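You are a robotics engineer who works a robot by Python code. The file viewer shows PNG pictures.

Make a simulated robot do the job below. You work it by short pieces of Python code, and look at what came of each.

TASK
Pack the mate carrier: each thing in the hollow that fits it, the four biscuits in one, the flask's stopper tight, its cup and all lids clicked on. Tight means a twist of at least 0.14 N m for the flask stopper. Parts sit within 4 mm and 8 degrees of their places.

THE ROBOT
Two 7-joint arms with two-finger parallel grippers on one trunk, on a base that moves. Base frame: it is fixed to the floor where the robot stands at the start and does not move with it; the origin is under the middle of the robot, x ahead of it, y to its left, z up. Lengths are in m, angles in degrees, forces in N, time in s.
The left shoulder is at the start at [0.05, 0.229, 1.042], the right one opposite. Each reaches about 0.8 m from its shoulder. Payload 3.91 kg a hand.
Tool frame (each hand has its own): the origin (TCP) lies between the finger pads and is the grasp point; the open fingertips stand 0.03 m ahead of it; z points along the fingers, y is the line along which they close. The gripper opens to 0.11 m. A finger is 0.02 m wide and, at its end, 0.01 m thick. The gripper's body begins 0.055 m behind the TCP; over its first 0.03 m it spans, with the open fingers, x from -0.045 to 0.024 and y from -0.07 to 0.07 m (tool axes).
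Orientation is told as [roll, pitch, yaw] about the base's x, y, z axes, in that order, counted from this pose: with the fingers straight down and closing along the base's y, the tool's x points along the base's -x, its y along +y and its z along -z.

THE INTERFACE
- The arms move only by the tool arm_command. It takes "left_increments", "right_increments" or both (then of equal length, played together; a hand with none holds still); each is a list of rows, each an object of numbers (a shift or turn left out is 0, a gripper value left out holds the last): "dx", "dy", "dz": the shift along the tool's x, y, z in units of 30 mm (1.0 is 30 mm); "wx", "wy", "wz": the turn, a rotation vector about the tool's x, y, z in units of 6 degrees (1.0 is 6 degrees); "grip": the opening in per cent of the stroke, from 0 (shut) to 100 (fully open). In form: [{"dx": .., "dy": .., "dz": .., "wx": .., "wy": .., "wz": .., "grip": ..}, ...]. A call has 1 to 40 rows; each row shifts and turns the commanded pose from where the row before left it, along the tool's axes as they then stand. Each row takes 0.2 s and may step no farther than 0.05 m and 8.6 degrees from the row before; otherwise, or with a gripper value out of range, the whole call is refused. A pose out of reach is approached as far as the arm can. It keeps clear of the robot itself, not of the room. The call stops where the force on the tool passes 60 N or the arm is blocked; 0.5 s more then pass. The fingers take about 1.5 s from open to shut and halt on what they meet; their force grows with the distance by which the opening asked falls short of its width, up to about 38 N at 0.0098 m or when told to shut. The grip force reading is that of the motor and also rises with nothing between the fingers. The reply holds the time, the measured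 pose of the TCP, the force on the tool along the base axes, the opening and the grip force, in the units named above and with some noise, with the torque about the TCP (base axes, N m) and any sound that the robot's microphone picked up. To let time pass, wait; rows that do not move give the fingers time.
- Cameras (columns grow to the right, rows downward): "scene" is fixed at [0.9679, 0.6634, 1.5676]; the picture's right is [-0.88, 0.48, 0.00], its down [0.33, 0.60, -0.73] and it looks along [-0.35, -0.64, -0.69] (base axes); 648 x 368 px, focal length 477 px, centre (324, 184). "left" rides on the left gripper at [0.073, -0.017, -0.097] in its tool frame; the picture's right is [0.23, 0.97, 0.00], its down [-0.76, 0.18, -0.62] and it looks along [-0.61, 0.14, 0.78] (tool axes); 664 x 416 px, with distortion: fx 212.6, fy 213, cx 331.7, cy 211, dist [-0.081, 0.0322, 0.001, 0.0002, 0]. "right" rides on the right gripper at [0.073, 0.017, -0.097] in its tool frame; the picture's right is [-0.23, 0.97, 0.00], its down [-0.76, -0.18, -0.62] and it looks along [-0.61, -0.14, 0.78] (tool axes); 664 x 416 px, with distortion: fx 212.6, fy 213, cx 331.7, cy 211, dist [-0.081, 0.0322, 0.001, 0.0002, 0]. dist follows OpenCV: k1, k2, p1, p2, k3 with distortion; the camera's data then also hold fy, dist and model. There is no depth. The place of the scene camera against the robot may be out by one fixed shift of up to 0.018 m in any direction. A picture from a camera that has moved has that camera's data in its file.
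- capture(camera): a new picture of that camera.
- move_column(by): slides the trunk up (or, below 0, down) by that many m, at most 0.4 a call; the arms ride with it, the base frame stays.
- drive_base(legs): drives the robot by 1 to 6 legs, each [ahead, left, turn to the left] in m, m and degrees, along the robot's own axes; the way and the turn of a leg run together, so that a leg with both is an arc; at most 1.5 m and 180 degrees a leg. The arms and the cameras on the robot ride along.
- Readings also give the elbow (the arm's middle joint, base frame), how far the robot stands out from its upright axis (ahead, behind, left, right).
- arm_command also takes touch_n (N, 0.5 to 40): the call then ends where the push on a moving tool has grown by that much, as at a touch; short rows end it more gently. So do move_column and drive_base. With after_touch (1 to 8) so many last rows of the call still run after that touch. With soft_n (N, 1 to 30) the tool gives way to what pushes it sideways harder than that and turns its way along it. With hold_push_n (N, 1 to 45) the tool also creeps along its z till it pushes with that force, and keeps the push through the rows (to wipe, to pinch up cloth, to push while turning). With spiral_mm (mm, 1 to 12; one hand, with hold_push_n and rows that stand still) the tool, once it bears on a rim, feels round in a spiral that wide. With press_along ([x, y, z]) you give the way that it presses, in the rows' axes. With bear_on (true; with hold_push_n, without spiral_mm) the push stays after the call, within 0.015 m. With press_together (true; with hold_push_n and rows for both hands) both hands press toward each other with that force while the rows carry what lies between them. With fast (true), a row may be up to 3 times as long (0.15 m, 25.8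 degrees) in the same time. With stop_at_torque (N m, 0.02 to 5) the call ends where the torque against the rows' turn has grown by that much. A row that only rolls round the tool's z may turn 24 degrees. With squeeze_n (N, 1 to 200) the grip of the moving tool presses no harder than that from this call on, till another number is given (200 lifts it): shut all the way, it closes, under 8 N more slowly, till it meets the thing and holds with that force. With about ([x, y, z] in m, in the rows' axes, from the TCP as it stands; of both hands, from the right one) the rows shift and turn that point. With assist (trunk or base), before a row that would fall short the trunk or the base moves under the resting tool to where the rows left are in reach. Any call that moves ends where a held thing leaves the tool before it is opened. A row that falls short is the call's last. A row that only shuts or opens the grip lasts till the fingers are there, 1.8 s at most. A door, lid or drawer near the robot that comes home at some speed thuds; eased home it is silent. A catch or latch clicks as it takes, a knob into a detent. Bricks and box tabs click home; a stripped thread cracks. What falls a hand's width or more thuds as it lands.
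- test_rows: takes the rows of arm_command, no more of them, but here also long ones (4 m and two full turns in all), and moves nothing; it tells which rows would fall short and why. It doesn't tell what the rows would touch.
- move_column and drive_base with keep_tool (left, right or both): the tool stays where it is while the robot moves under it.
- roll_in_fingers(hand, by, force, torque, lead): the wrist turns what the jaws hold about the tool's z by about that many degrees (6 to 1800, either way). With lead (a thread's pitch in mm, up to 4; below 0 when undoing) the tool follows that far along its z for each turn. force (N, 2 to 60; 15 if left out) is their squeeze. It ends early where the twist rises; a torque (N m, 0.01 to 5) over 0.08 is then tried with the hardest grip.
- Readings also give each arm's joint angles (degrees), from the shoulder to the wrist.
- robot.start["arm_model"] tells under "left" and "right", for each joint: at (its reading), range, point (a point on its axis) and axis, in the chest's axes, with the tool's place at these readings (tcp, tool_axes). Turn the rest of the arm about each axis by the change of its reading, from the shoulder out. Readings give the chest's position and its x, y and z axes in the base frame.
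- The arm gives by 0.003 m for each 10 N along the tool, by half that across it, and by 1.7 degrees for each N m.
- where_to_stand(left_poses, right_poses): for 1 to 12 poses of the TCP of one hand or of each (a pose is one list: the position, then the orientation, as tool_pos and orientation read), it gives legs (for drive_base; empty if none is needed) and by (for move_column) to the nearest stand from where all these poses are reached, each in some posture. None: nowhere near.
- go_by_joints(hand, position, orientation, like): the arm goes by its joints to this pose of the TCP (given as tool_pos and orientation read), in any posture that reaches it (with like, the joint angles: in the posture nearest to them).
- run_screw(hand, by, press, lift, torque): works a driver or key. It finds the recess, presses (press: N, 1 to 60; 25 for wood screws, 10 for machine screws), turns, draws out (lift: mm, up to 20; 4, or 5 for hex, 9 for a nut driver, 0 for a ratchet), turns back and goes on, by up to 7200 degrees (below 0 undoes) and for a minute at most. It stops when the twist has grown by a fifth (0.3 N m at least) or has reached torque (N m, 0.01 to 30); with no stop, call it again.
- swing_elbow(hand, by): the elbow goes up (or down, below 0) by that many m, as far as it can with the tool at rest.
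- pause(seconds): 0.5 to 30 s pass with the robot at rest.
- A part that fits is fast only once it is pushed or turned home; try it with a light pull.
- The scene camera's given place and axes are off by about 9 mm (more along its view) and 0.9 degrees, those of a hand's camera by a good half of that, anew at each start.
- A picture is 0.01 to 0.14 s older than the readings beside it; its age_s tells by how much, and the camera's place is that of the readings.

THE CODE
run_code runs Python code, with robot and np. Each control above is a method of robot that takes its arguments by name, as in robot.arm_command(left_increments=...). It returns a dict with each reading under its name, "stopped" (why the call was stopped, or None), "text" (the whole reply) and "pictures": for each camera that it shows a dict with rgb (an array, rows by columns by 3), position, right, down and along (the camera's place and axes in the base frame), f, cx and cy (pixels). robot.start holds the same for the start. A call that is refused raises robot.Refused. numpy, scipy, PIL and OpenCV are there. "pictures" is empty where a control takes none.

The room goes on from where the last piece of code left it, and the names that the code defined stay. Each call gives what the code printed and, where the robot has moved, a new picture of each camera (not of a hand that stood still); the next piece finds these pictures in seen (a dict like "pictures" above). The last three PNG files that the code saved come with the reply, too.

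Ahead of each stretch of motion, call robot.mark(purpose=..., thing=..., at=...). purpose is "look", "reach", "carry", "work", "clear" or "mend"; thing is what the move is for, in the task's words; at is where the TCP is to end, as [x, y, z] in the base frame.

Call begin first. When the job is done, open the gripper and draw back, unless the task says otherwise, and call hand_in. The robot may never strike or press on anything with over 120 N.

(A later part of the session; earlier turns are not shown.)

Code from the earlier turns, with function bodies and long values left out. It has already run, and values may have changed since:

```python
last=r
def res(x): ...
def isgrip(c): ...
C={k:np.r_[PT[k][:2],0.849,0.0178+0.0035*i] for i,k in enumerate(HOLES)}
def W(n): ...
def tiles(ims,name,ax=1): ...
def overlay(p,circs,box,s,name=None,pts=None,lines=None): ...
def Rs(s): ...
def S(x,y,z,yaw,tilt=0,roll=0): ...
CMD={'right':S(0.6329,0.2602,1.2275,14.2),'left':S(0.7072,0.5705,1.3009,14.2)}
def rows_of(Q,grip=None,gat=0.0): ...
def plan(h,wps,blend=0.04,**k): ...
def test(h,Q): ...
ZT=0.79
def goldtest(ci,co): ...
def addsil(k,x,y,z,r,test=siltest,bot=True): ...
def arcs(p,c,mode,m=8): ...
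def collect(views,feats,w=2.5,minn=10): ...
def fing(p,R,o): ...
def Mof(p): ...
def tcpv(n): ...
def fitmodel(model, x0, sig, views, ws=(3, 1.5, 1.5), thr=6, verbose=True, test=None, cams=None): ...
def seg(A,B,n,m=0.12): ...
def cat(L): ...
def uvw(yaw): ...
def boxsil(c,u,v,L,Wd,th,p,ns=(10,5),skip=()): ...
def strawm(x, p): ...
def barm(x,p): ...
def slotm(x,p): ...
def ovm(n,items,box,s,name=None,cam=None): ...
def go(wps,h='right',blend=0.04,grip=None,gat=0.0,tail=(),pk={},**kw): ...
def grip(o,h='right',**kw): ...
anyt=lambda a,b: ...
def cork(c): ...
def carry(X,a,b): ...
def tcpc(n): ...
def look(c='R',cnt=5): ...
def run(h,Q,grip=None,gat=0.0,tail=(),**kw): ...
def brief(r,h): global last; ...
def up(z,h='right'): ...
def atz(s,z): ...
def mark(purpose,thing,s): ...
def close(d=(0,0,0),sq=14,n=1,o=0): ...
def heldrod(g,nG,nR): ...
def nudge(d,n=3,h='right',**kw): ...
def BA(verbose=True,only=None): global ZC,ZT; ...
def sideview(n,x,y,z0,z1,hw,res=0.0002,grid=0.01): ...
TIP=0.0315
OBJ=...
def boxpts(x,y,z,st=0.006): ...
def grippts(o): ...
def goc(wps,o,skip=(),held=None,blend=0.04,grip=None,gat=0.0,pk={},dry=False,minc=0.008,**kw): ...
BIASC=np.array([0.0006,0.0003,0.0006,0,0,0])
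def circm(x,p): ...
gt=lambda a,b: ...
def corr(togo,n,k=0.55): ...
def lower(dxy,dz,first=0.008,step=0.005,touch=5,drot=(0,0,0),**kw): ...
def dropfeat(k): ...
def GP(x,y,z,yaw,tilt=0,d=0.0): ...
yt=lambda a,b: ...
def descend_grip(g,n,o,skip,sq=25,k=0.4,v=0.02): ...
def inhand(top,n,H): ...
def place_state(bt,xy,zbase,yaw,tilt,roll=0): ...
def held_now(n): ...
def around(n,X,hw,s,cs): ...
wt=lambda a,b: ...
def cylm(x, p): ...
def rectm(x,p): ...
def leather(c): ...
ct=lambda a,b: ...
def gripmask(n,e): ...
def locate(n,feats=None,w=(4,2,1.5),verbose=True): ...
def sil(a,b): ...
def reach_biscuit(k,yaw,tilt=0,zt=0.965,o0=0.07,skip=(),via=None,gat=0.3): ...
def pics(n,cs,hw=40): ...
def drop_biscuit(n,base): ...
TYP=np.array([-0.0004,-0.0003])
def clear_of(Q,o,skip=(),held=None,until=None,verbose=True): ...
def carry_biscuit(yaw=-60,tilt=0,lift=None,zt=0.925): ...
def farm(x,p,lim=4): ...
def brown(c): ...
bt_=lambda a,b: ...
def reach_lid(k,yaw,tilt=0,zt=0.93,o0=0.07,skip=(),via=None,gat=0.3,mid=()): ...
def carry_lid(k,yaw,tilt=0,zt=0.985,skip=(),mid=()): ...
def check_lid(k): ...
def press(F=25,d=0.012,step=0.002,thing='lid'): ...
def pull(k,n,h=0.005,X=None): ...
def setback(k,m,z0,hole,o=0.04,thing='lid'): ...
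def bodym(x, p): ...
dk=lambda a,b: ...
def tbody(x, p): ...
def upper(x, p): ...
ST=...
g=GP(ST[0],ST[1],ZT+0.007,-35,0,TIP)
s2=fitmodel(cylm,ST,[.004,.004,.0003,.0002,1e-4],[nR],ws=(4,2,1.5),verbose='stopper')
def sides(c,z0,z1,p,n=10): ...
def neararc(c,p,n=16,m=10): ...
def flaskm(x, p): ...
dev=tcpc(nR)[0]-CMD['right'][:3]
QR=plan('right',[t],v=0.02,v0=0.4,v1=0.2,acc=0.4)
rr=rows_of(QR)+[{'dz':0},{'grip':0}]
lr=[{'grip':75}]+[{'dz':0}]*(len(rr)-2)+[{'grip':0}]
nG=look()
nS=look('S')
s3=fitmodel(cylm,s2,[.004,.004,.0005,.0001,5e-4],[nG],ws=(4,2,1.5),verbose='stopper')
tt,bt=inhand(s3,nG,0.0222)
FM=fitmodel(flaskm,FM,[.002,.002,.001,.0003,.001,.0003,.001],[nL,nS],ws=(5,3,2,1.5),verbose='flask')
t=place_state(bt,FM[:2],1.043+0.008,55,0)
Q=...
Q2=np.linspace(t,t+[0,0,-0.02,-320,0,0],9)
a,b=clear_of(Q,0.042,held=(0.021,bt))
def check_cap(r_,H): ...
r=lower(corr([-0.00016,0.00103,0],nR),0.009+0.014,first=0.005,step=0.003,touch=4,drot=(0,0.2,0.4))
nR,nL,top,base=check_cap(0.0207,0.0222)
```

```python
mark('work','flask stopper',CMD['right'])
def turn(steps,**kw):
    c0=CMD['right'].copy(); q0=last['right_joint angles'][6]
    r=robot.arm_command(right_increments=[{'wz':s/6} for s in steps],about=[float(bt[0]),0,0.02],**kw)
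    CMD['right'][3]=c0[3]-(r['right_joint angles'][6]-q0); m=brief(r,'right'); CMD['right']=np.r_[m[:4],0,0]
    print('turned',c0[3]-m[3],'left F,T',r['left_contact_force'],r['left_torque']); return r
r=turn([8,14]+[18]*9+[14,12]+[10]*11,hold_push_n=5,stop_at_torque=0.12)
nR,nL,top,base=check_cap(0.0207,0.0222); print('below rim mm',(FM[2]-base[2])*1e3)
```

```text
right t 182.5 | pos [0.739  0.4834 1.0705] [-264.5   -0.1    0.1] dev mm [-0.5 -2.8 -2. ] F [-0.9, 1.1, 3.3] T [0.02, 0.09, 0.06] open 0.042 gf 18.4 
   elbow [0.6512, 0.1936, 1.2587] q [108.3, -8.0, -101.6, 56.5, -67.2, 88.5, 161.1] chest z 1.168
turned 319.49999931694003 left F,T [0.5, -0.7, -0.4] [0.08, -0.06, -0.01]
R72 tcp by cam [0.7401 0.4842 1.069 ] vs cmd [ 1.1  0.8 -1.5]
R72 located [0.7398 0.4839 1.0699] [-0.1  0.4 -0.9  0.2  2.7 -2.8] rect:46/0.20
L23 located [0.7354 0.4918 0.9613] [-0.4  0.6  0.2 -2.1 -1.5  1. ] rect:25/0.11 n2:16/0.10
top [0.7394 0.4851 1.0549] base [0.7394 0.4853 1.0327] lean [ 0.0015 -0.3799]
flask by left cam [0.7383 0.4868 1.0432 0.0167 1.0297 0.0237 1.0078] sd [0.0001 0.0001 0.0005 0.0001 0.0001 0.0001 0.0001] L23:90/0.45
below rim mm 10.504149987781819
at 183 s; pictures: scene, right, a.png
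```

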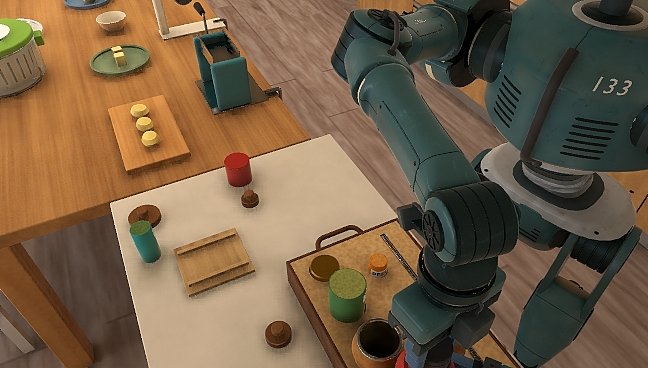

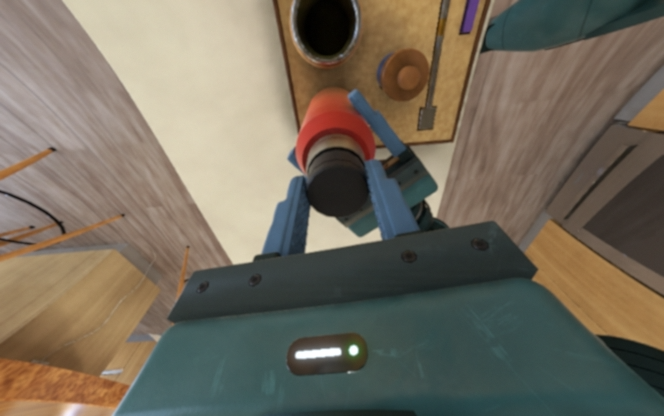

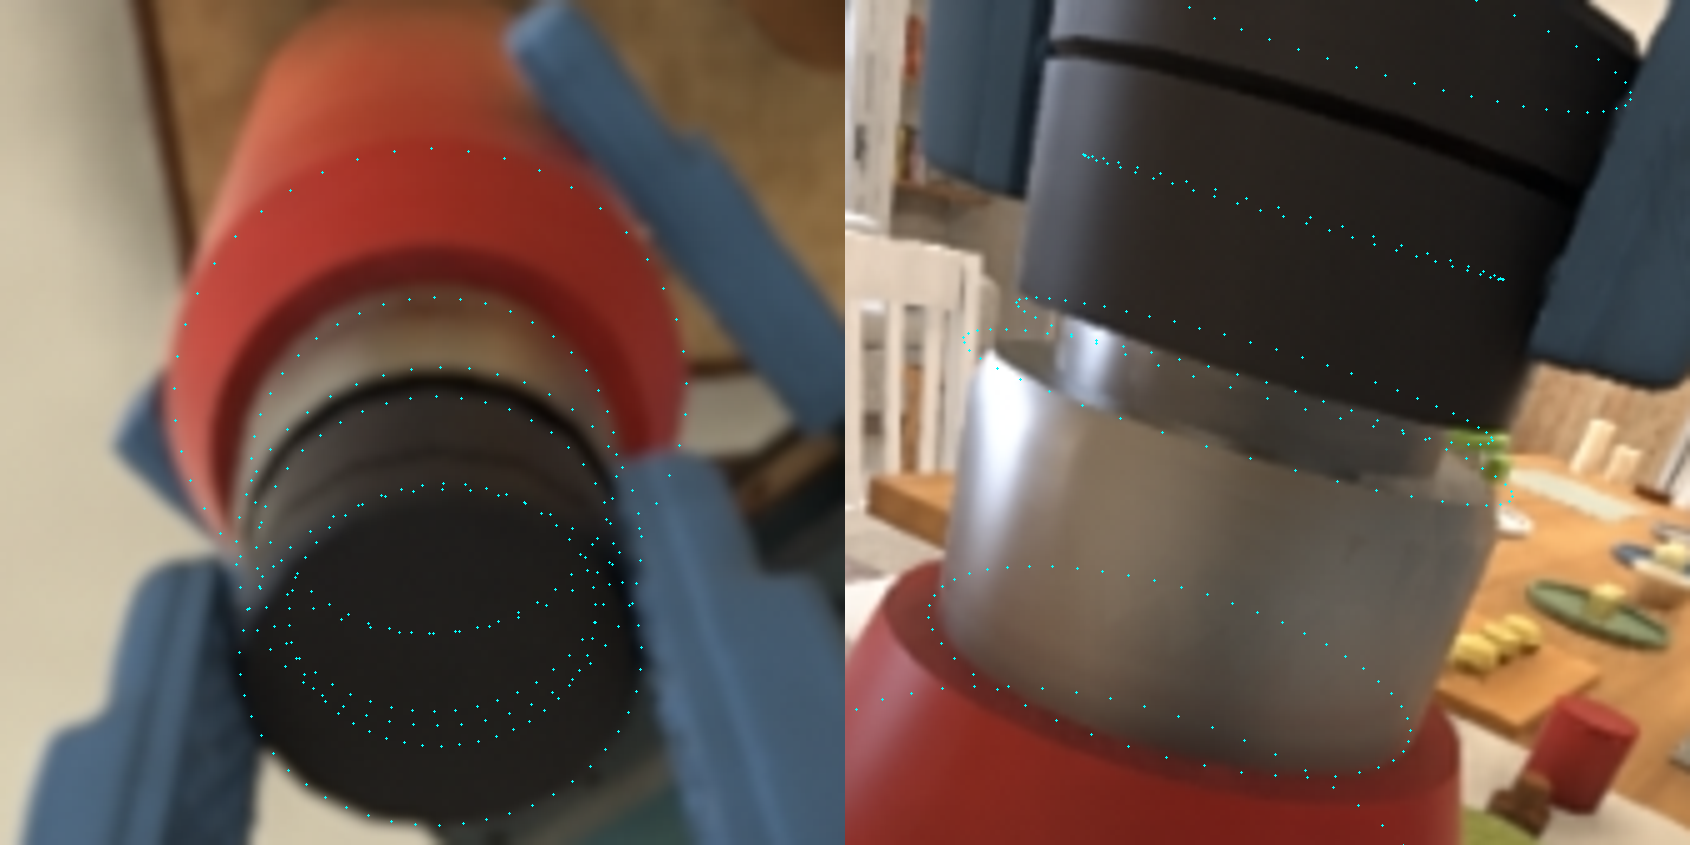

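```python
rows=[{'grip':0.054/0.11*100},{'dx':float(bt[0])/0.03,'dz':-0.02,'wz':-8/6}]+[{'wz':-s/6} for s in [16]+[23.5]*10+[14,7]]+[{'dz':0},{'grip':0}]
r=robot.arm_command(right_increments=rows,squeeze_n=20)
CMD['right'][3]+=280; m=brief(r,'right'); CMD['right']=np.r_[m[:4],0,0]; bt[0]=0; tt[0]=0; print(r['left_contact_force'],r['left_torque'])
assert not r['stopped'] and 0.038<r['right_opening']<0.044
r=turn([6]+[10]*27,hold_push_n=4,stop_at_torque=0.12)
nR,nL,top,base=check_cap(0.0207,0.0222); print('below rim mm',(FM[2]-base[2])*1e3)
```

```text
right t 187.3 | pos [0.7387 0.4844 1.0694] [15.1 -0.3  0.1] dev mm [-0.3  1.  -1.1] F [0.7, 1.6, 1.7] T [0.07, 0.0, 0.01] open 0.0421 gf 12.3 
   elbow [0.6613, 0.1947, 1.2228] q [99.9, -7.7, -87.1, 56.4, -82.9, 96.7, -116.3] chest z 1.168
   >> left_mean force: [-0.23, 0.19, -0.08]
   >> right_mean force: [0.4, 0.2, 0.25]
[-1.3, -1.5, -0.3] [0.04, -0.13, -0.01]
right t 193.4 | pos [0.7385 0.4852 1.0672] [-260.8   -0.2    0.1] dev mm [-0.2  0.8 -2.2] F [-0.9, 1.9, 2.7] T [-0.05, 0.0, 0.02] open 0.0423 gf 18.1 
   elbow [0.6554, 0.1957, 1.2489] q [106.2, -8.0, -98.7, 56.4, -70.7, 89.8, 158.1] chest z 1.1679
turned 275.89999961208457 left F,T [1.4, -1.0, 0.6] [0.13, -0.02, -0.07]
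R73 tcp by cam [0.7396 0.4851 1.0664] vs cmd [ 1.1 -0.1 -0.8]
R73 located [0.7398 0.4851 1.0662] [-0.2 -0.   0.1  0.1  0.1 -1.2] rect:46/0.14
L24 located [0.7356 0.4918 0.9615] [-0.7  0.5  0.1 -1.8 -1.1  0.8] rect:25/0.11 n2:16/0.10
top [0.7395 0.4851 1.0512] base [0.7395 0.4852 1.029 ] lean [-0.0671 -0.2597]
flask by left cam [0.7385 0.4868 1.0432 0.0167 1.0299 0.0237 1.008 ] sd [0.0001 0.0001 0.0005 0.0001 0.0001 0.0001 0.0001] L24:88/0.43
below rim mm 14.202763096904159
at 193 s; pictures: scene, right, a.png
```

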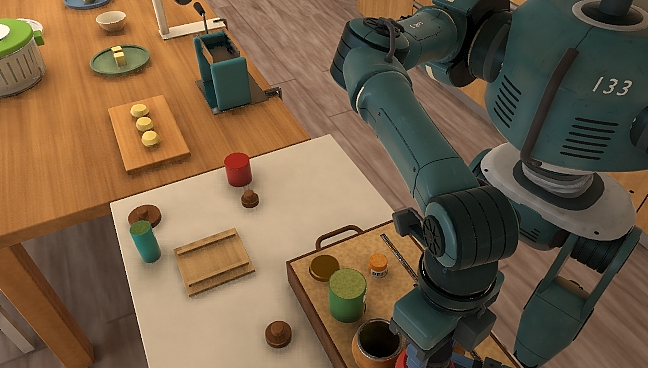

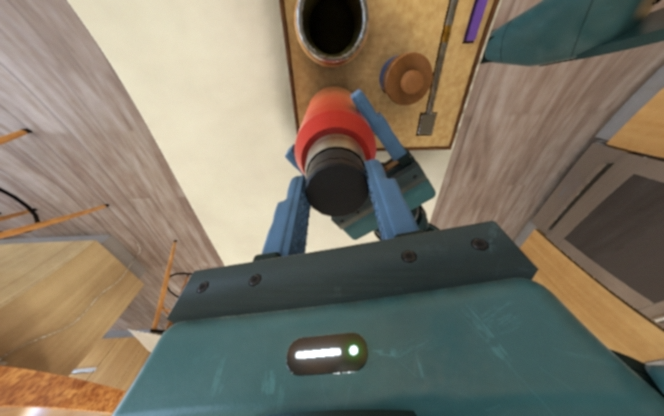

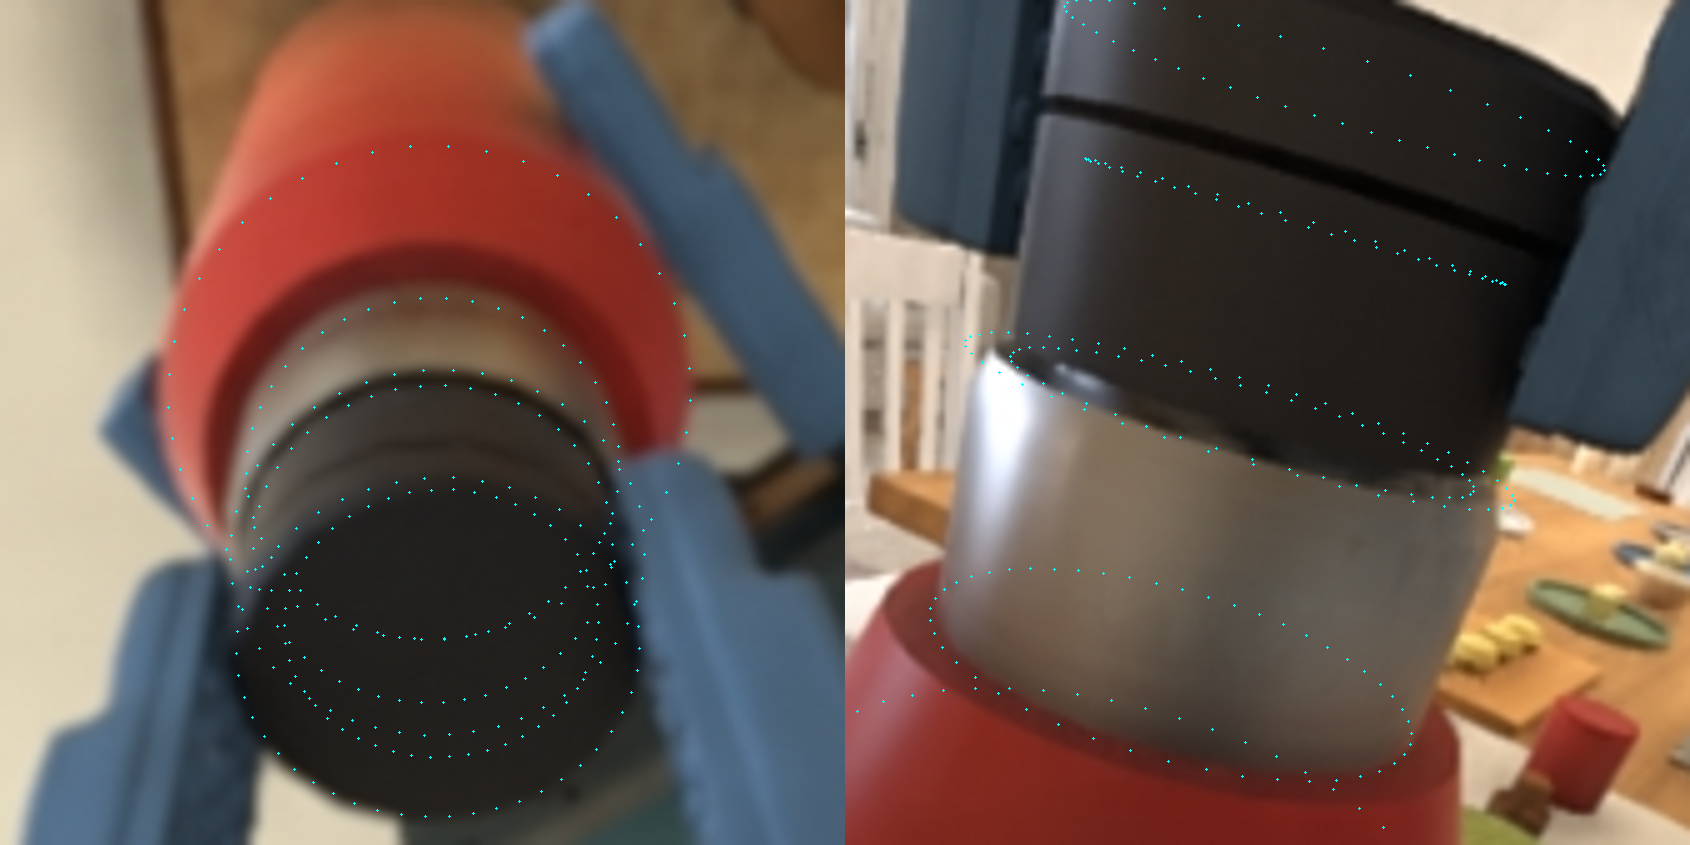

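```python
rows=[{'grip':0.054/0.11*100},{'dx':0.0006/0.03,'dz':-0.02,'wz':-8/6}]+[{'wz':-s/6} for s in [16]+[23.5]*8+[14,7]]+[{'dz':0},{'grip':0}]
r=robot.arm_command(right_increments=rows,squeeze_n=20)
CMD['right'][3]+=233; m=brief(r,'right'); CMD['right']=np.r_[m[:4],0,0]; print(r['left_contact_force'],r['left_torque'])
assert not r['stopped'] and 0.038<r['right_opening']<0.044
r=turn([5]+[7]*32,hold_push_n=4,stop_at_torque=0.16)
nR,nL,top,base=check_cap(0.0207,0.0222); print('below rim mm',(FM[2]-base[2])*1e3)
```

```text
right t 197.5 | pos [0.7399 0.4834 1.0665] [-28.1  -0.3  -0.4] dev mm [ 1.4 -1.8 -0.7] F [1.7, 2.5, -0.2] T [0.04, -0.04, 0.0] open 0.0422 gf 17.8 
   elbow [0.6644, 0.1955, 1.2209] q [99.8, -7.2, -87.6, 57.0, -82.7, 96.0, -73.1] chest z 1.168
   >> left_mean force: [-0.4, -0.32, 0.12]
   >> right_mean force: [0.52, 0.54, -0.02]
[-1.8, -1.6, 0.2] [0.09, -0.09, 0.02]
right t 201.6 | pos [0.7392 0.4846 1.064 ] [-140.8   -0.2    0.1] dev mm [-0.7  1.2 -2.5] F [-0.2, 0.2, -0.3] T [-0.03, -0.01, -0.22] open 0.0422 gf 17.6 
   elbow [0.6631, 0.1951, 1.2286] q [101.7, -7.4, -91.2, 56.6, -78.6, 94.2, 39.3] chest z 1.1679
   >> stopped in row 18 (right hand): the torque grew by the amount asked; the commanded pose is now the measured one
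turned 112.69999999263142 left F,T [-0.4, -1.2, -0.5] [-0.01, 0.0, 0.18]
R74 tcp by cam [0.738  0.4846 1.066 ] vs cmd [-1.2 -0.   2. ]
R74 located [0.7384 0.4846 1.0656] [ 0.2 -0.4  0.1  1.2 -0.1 -0. ] rect:59/0.11
L25 located [0.7359 0.4918 0.9614] [-0.6  0.6  0.2 -2.1 -1.1  1.1] rect:25/0.10 n2:16/0.12
top [0.7385 0.4844 1.0506] base [0.7384 0.4843 1.0284] lean [0.2905 0.0131]
flask by left cam [0.739  0.4868 1.0439 0.0168 1.0299 0.0237 1.008 ] sd [0.0001 0.0001 0.0001 0.0001 0.0001 0.0001 0.0001] L25:98/0.47
below rim mm 14.802032873425519
at 202 s; pictures: scene, right, left, a.png
```

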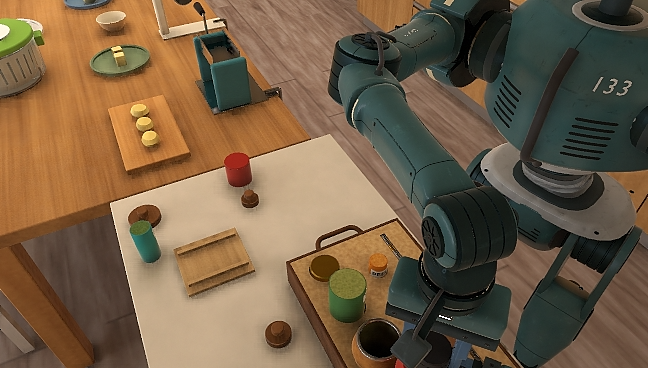

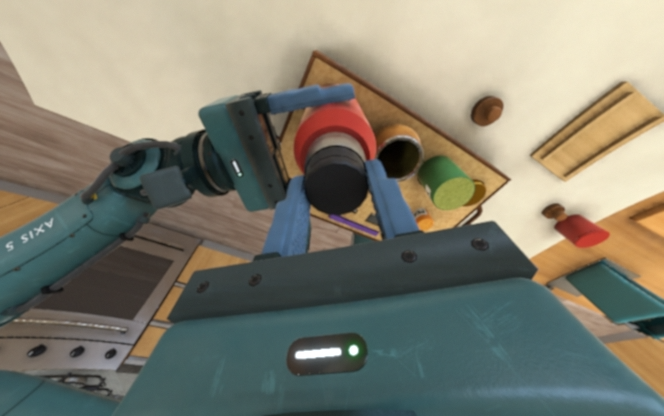

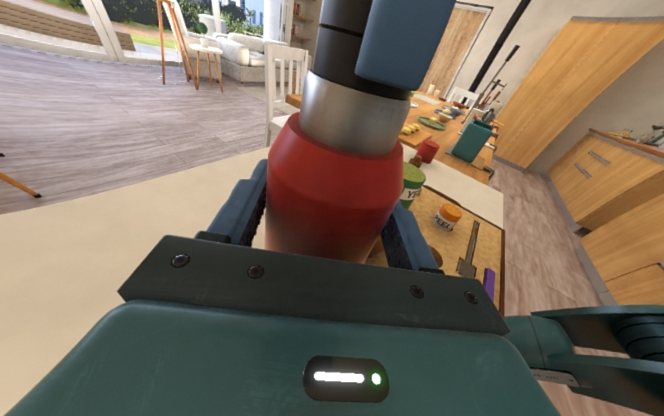

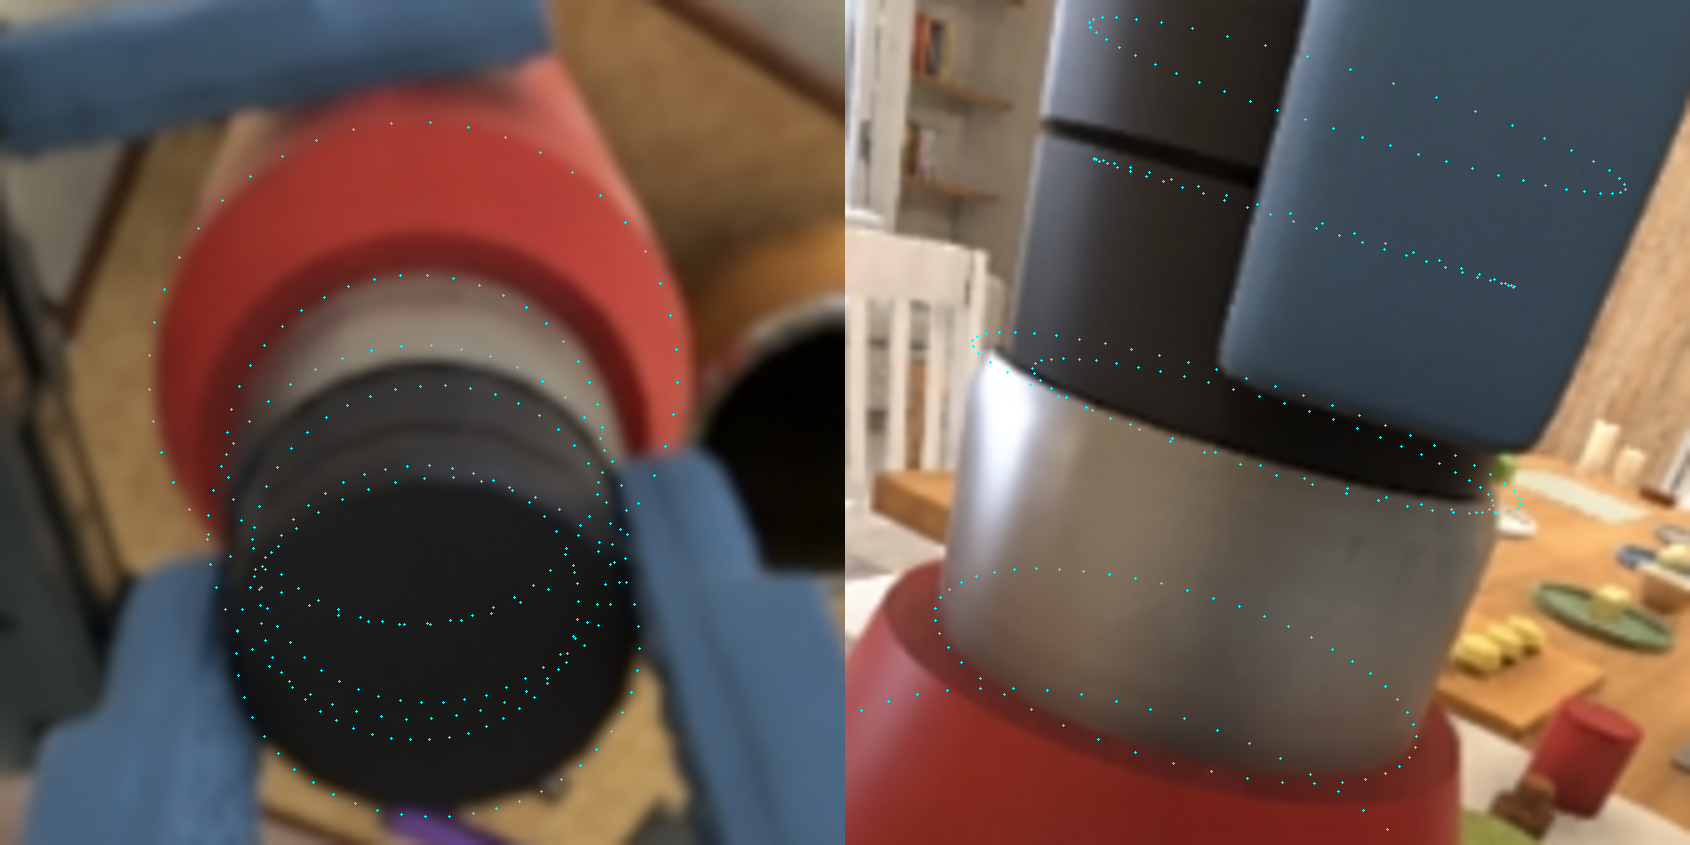

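```python
r=robot.arm_command(right_increments=[{'wz':0.7/6}]*8,stop_at_torque=0.42)
m=brief(r,'right'); CMD['right']=np.r_[m[:4],0,0]; print(r['left_contact_force'],r['left_torque'])
```

```text
right t 204.5 | pos [0.7396 0.485  1.064 ] [-145.4   -0.2    0.3] dev mm [0.4 0.4 0. ] F [-2.0, -0.4, 0.0] T [-0.02, 0.07, 0.24] open 0.0422 gf 17.7 
   elbow [0.6624, 0.1964, 1.2263] q [101.8, -7.5, -91.3, 56.4, -78.3, 94.1, 43.8] chest z 1.1679
[2.1, 1.1, 0.0] [-0.03, 0.07, -0.21]
at 204 s; pictures: scene, right
```

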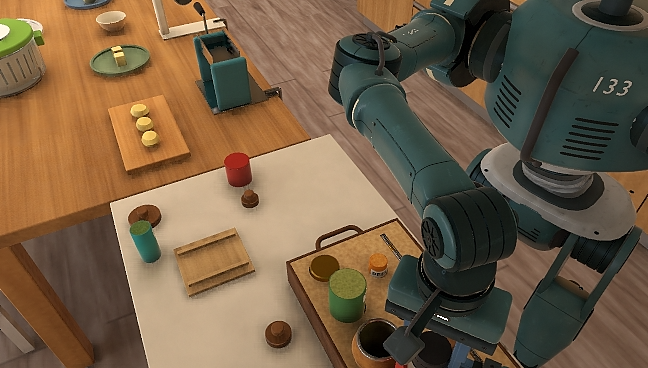

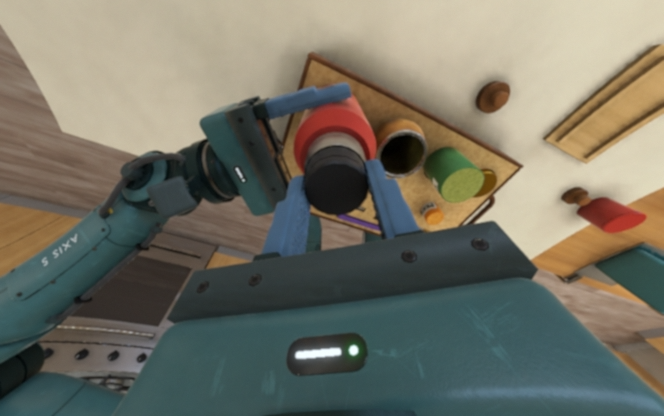

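```python
OBJ['neck']=(*C['f4'][:2],0.024,1.052)
rt=lambda a,b:((a[:,1]<a[:,0]*0.6)^(b[:,1]<b[:,0]*0.6))
CU=fitmodel(cylm,[0.759,-0.154,0.853,0.028,ZT],[.004,.004,.004,.002,.0003],['S0','L0','L1','R2','R63','R64','R21'],ws=(4,2,1.5),verbose='cup',test=rt)
OBJ['cup']=(CU[0],CU[1],CU[3],CU[2])
assert abs(CU[3]-0.028)<0.002
mark('clear','flask stopper',up(1.11)); grip(0.06)
g=GP(CU[0],CU[1],CU[2]-0.026,-90,0,TIP); mark('reach','flask cup',g)
goc([up(1.125),atz(g,1.0),atz(g,g[2]+0.04)],0.06,skip=['neck'],blend=[(0.025,0.08),(0.12,0.075)],grip=0.076,gat=0.3)
nR=look(); locate(nR)
c2=fitmodel(cylm,CU,[.005,.005,.0003,.0002,1e-4],[nR],ws=(6,3,1.5),verbose='cup',test=rt); print('shift',c2-CU)
ovm(nR,[(cylm,c2)],(260,90,420,240),6,'a.png');
```

```text
cup [ 0.759  -0.1533  0.8543  0.0275  0.7984] sd [0.0001 0.0001 0.0003 0.0001 0.0002] S0:61/0.29 L0:53/0.31 L1:56/0.21 R2:57/0.24 R63:43/0.47 R64:39/0.64 R21:16/0.55
right t 205.2 | pos [0.7394 0.4843 1.0653] [-146.    -0.3    0.3] dev mm [-0.2 -0.7  1.3] F [-0.6, -0.2, 0.0] T [0.01, 0.03, 0.01] open 0.0603 gf 0.1 
   elbow [0.6603, 0.1921, 1.229] q [101.8, -7.5, -91.3, 56.3, -78.3, 94.2, 44.2] chest z 1.168
   >> left_mean force: [-0.07, -0.05, 0.8]
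   >> right_mean force: [-0.53, -0.12, -0.7]
clearance: ['cup 15mm@[ 0.76 -0.15  0.9 ]', 'flask 30mm@[0.74 0.48 1.07]', 'lidO 71mm@[ 0.76 -0.15  0.9 ]', 'yerba 120mm@[0.75 0.22 1.07]']
right t 209.7 | pos [ 0.7515 -0.1538  0.903 ] [-90.5  -0.2   0.4] dev mm [-8.1 -0.8  2.6] F [0.6, -0.6, -0.1] T [0.01, 0.0, 0.03] open 0.0762 gf 0.0 
   elbow [0.4718, -0.2353, 1.1652] q [81.3, 91.6, -95.2, 97.2, -91.5, 76.8, -69.6] chest z 1.1678
R75 tcp by cam [ 0.752  -0.1538  0.901 ] vs cmd [-7.6 -0.8  0.6]
R75 located [ 0.752  -0.1538  0.901 ] [0. 0. 0. 0. 0. 0.] 
cup [ 0.7594 -0.1523  0.8544  0.0276  0.7984] sd [0.0001 0.0003 0.0003 0.0001 0.0001] R75:27/0.49
shift [ 0.0003  0.001   0.0001  0.0002 -0.    ]
at 210 s; pictures: scene, right, a.png
```

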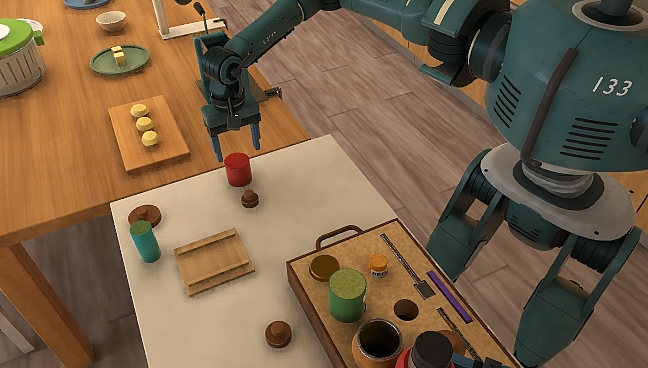

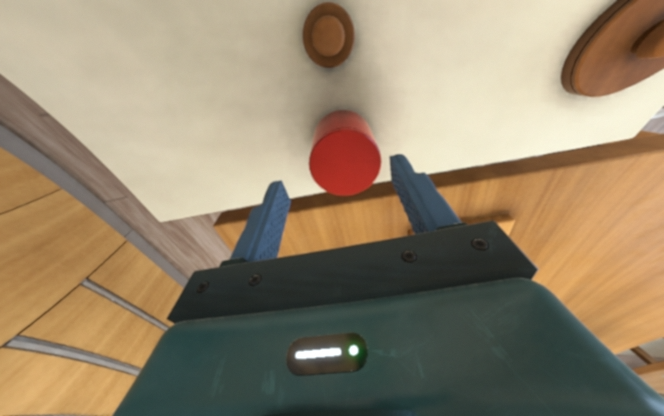

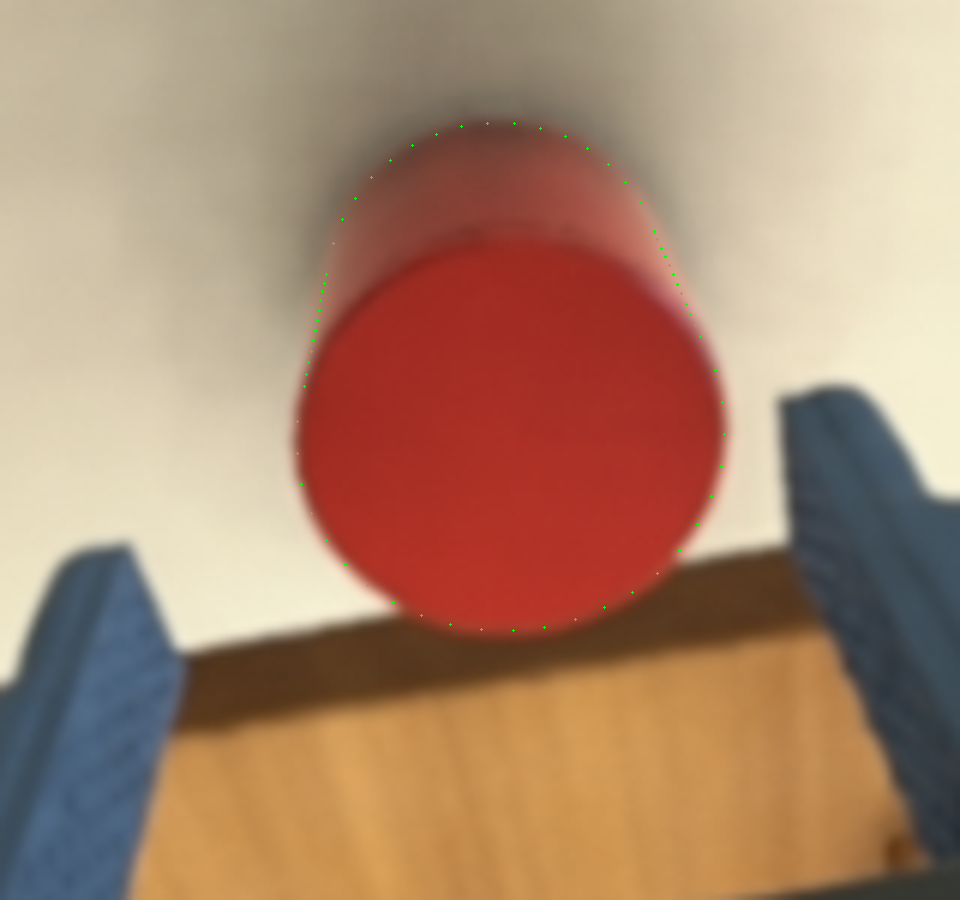

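```python
CMD['right']=S(0.7522,-0.1530,0.9025,-90.6,-0.15,0.35)
def place_state(bt,xy,zbase,yaw,tilt,roll=0):
    s=S(0,0,0,yaw,tilt,roll); s[:3]=np.r_[xy[:2],zbase]-Rs(s)@bt; return s+BIASC
g=GP(c2[0],c2[1]-0.0005,CU[2]-0.026,-90,0,TIP)
goc([atz(g,g[2]+0.027),g],0.076,skip=['cup'],blend=0.01,pk=dict(v=0.02,v0=0.4,v1=0.2,acc=0.4),tail=[{'dz':0},{'grip':0}],squeeze_n=200)
OBJ.pop('cup'); nG=look()
c3=fitmodel(cylm,c2,[.005,.005,.001,.0001,1e-3],[nG],ws=(4,2,1.5),verbose='cup',test=lambda a,b:rt(a,b)&~isgrip(a)&~isgrip(b))
HC=CU[2]-CU[4]; tt,bt=inhand(c3,nG,HC); ovm(nG,[(cylm,c3)],(260,90,420,250),6,'b.png')
assert 0.05<last['right_opening']<0.058
t=place_state(bt,[0.7393,0.4862],1.052+0.008,-60,0)
mark('carry','flask cup',t-[0,0,0.052,0,0,0])
goc([up(1.02),atz(t,1.15)+[0.002,-0.07,0,-3,0,0],atz(t,1.15),t],0.055,held=(0.028,bt),blend=[(0.13,0.15),0.1,(0.035,0.025)],minc=0.005)
nR,nL,top,base=check_cap(0.0276,HC)
```

```text
clearance: ['lidO 60mm@[ 0.76 -0.15  0.86]', 'lidY 140mm@[ 0.76 -0.15  0.86]', 'carrier 172mm@[ 0.76 -0.15  0.87]', 'teal 174mm@[ 0.76 -0.15  0.86]']
right t 211.9 | pos [ 0.7605 -0.1527  0.8594] [-90.   0.   0.] dev mm [ 0.5 -0.2 -1. ] F [-0.6, 0.6, -0.5] T [-0.01, 0.0, 0.02] open 0.0557 gf 38.0 
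   elbow [0.4916, -0.2279, 1.1604] q [76.8, 88.0, -97.8, 93.1, -91.7, 69.0, -70.3] chest z 1.1677
   >> left_mean force: [-1.01, 0.44, -0.35]
   >> right_mean force: [0.02, -0.1, 0.18]
R76 tcp by cam [ 0.7601 -0.1536  0.8606] vs cmd [ 0.2 -1.1  0.2]
cup [ 0.7605 -0.1538  0.8558  0.0276  0.7975] sd [0.0001 0.0003 0.0004 0.0001 0.0008] R76:36/0.47
in hand top [-0.2  0.4  4.8] base [-0.1  0.4 60.7]
clearance: ['neck 9mm@[0.74 0.49 1.12]', 'lidO 35mm@[ 0.76 -0.15  0.89]', 'flask 53mm@[0.74 0.49 1.12]', 'yerba 123mm@[0.75 0.21 1.1 ]']
right t 216.3 | pos [0.7361 0.484  1.1202] [-59.8   0.2  -0.1] dev mm [-3.4 -2.4 -1.1] F [0.2, 0.2, -1.1] T [-0.01, 0.01, 0.01] open 0.0557 gf 37.3 
   elbow [0.6533, 0.2045, 1.2478] q [104.7, -9.2, -84.3, 52.3, -80.4, 101.3, -42.9] chest z 1.1689
R77 tcp by cam [0.7375 0.485  1.1197] vs cmd [-2.  -1.4 -1.7]
R77 located [0.7366 0.4851 1.1203] [-0.5  0.1 -0.7 -0.2 -2.4 -0.5] rect:34/0.10 n2:48/0.13
L26 located [0.7358 0.4927 0.9615] [-0.2  0.9  0.  -2.9 -0.7  1.3] rect:25/0.09 n2:16/0.10
top [0.7371 0.4852 1.1155] base [0.7369 0.4853 1.0596] lean [ 0.1214 -0.1159]
flask by left cam [0.7389 0.4878 1.0439 0.017  1.0299 0.0237 1.008 ] sd [0.0001 0.0001 0.     0.0001 0.0001 0.0001 0.0001] L26:109/0.40
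at 216 s; pictures: scene, right, b.png, a.png
```

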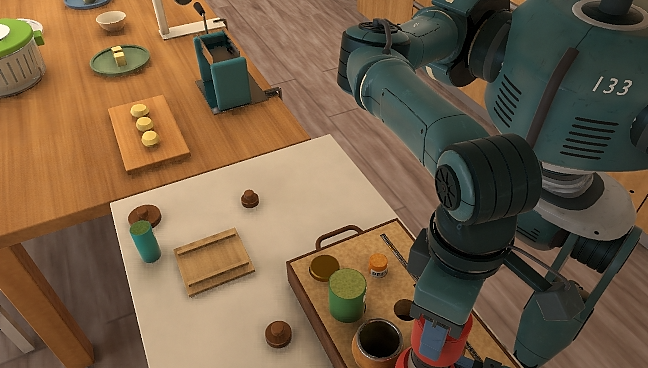

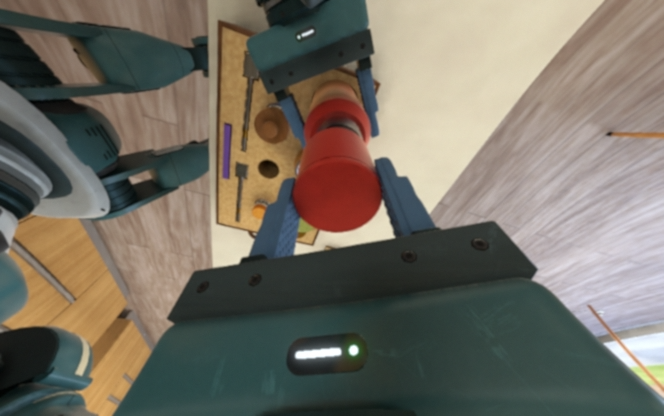

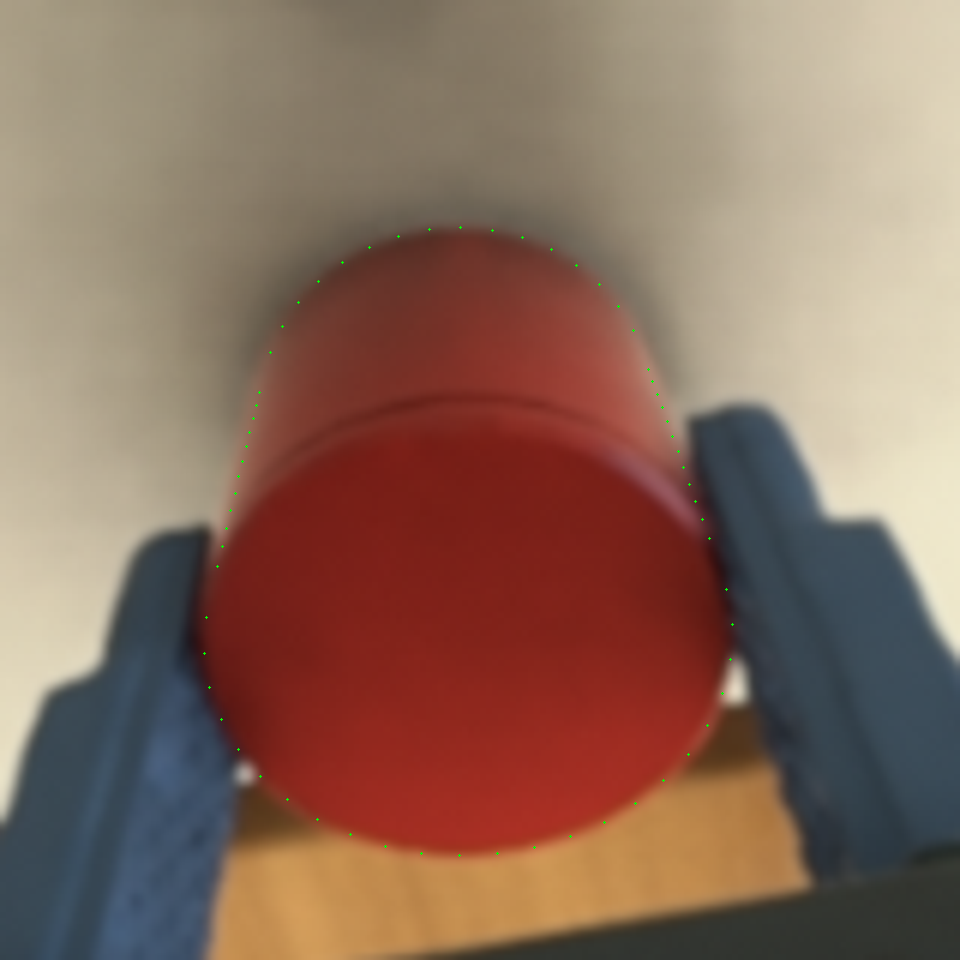

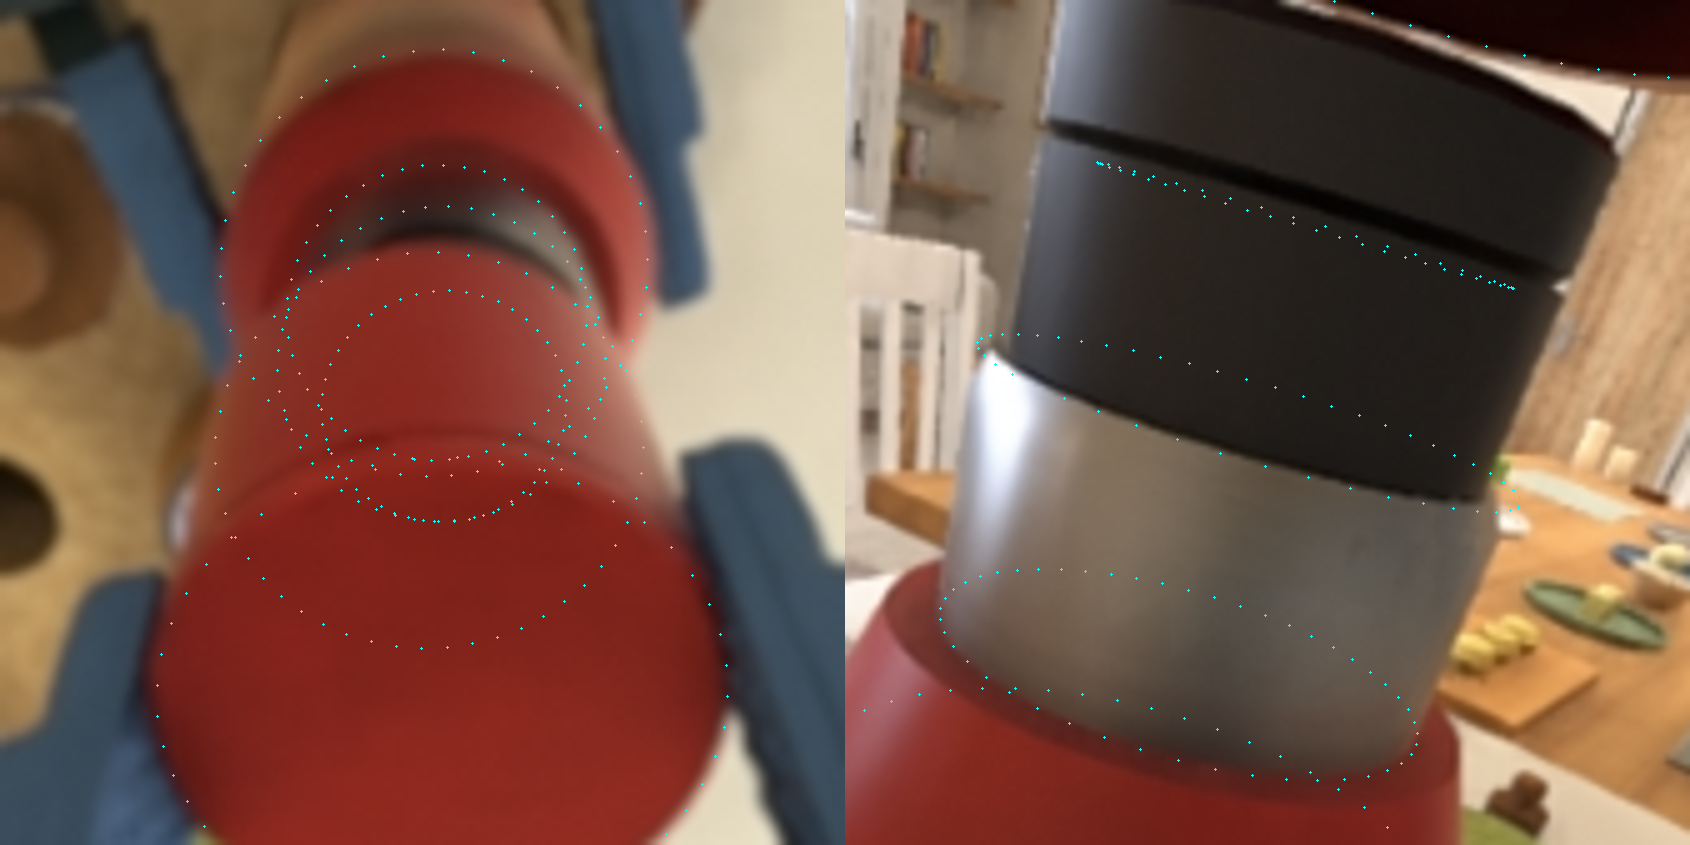

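```python
r=lower(corr([0.0029,0.0002,0],nR,k=0.3),0.0235,first=0.006,step=0.005,touch=4)
nR,nL,top,base=check_cap(0.0276,HC)
def cupl(x,p):
    c=[x[0],x[1],x[2],x[3]]; return cat(sides(c,x[2],x[2]+0.018,p,14)+neararc(c,p,24,4))
def collar(x,p):
    o=sides([x[0],x[1],0,0.0238],x[2],x[2]+0.02,p,14)+neararc([x[0],x[1],x[2],0.0238],p)
    return cat(o+(sides([x[0],x[1],0,0.0364],0.94,0.985,p,20) if p['position'][2]<1.07 else neararc([x[0],x[1],x[2]-0.02,0.0364],p,30,-20)))
cl=fitmodel(cupl,np.r_[base,0.0277],[.003,.003,.003,.0001],[nL],ws=(6,3,1.5),verbose='cup by left')
fl_=fitmodel(collar,[0.739,0.487,1.008],[.003,.003,.001],[nL],ws=(4,2,1.5),verbose='flask by left')
cr=fitmodel(cupl,np.r_[base[:2],cl[2],0.0277],[.003,.003,.0001,.0001],[nR],ws=(4,2,1.5),verbose='cup by right')
fr=fitmodel(collar,[0.739,0.487,1.008],[.003,.003,.0002],[nR],ws=(3,2,1.5),verbose='flask by right')
print('to go by left',(fl_-cl[:3])[:2]*1e3,'by right',(fr-cr[:3])[:2]*1e3)
```

```text
to go [2.9 0.2 0. ] corr [ 2.2 -0.1]
right t 217.9 | pos [0.739  0.4834 1.0975] [-59.8   0.2   0. ] dev mm [-2.6 -2.9 -0.3] F [-1.0, 0.3, -0.3] T [-0.01, 0.02, 0.01] open 0.0557 gf 37.6 
   elbow [0.6554, 0.2001, 1.2343] q [102.5, -8.1, -85.5, 54.3, -81.4, 99.3, -42.5] chest z 1.1689
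R78 tcp by cam [0.7391 0.4826 1.098 ] vs cmd [-2.6 -3.7  0.2]
R78 located [0.7396 0.4832 1.0986] [ 0.5  0.  -0.6 -0.2  1.   0.9] rect:39/0.14 n2:44/0.11
L27 located [0.7359 0.4926 0.9616] [-0.3  0.9 -0.  -2.4 -0.6  1.2] rect:25/0.09 n2:16/0.10
top [0.7401 0.4832 1.0937] base [0.74   0.4834 1.0378] lean [ 0.0101 -0.192 ]
flask by left cam [0.7389 0.4877 1.0432 0.017  1.03   0.0237 1.008 ] sd [0.0001 0.0001 0.0005 0.0001 0.0001 0.0001 0.0001] L27:88/0.41
cup by left [0.7386 0.4864 1.0372 0.0277] sd [0.0002 0.0004 0.     0.0001] L27:46/0.22
flask by left [0.7389 0.4877 1.0081] sd [0.0001 0.0001 0.0001] L27:78/0.45
cup by right [0.7394 0.4839 1.0372 0.0278] sd [0.0001 0.0002 0.0001 0.0001] R78:46/0.39
flask by right [0.74   0.4862 1.0081] sd [0.0002 0.0001 0.0002] R78:40/0.59
to go by left [0.3157 1.3384] by right [0.6218 2.3845]
at 218 s; pictures: scene, right, a.png
```

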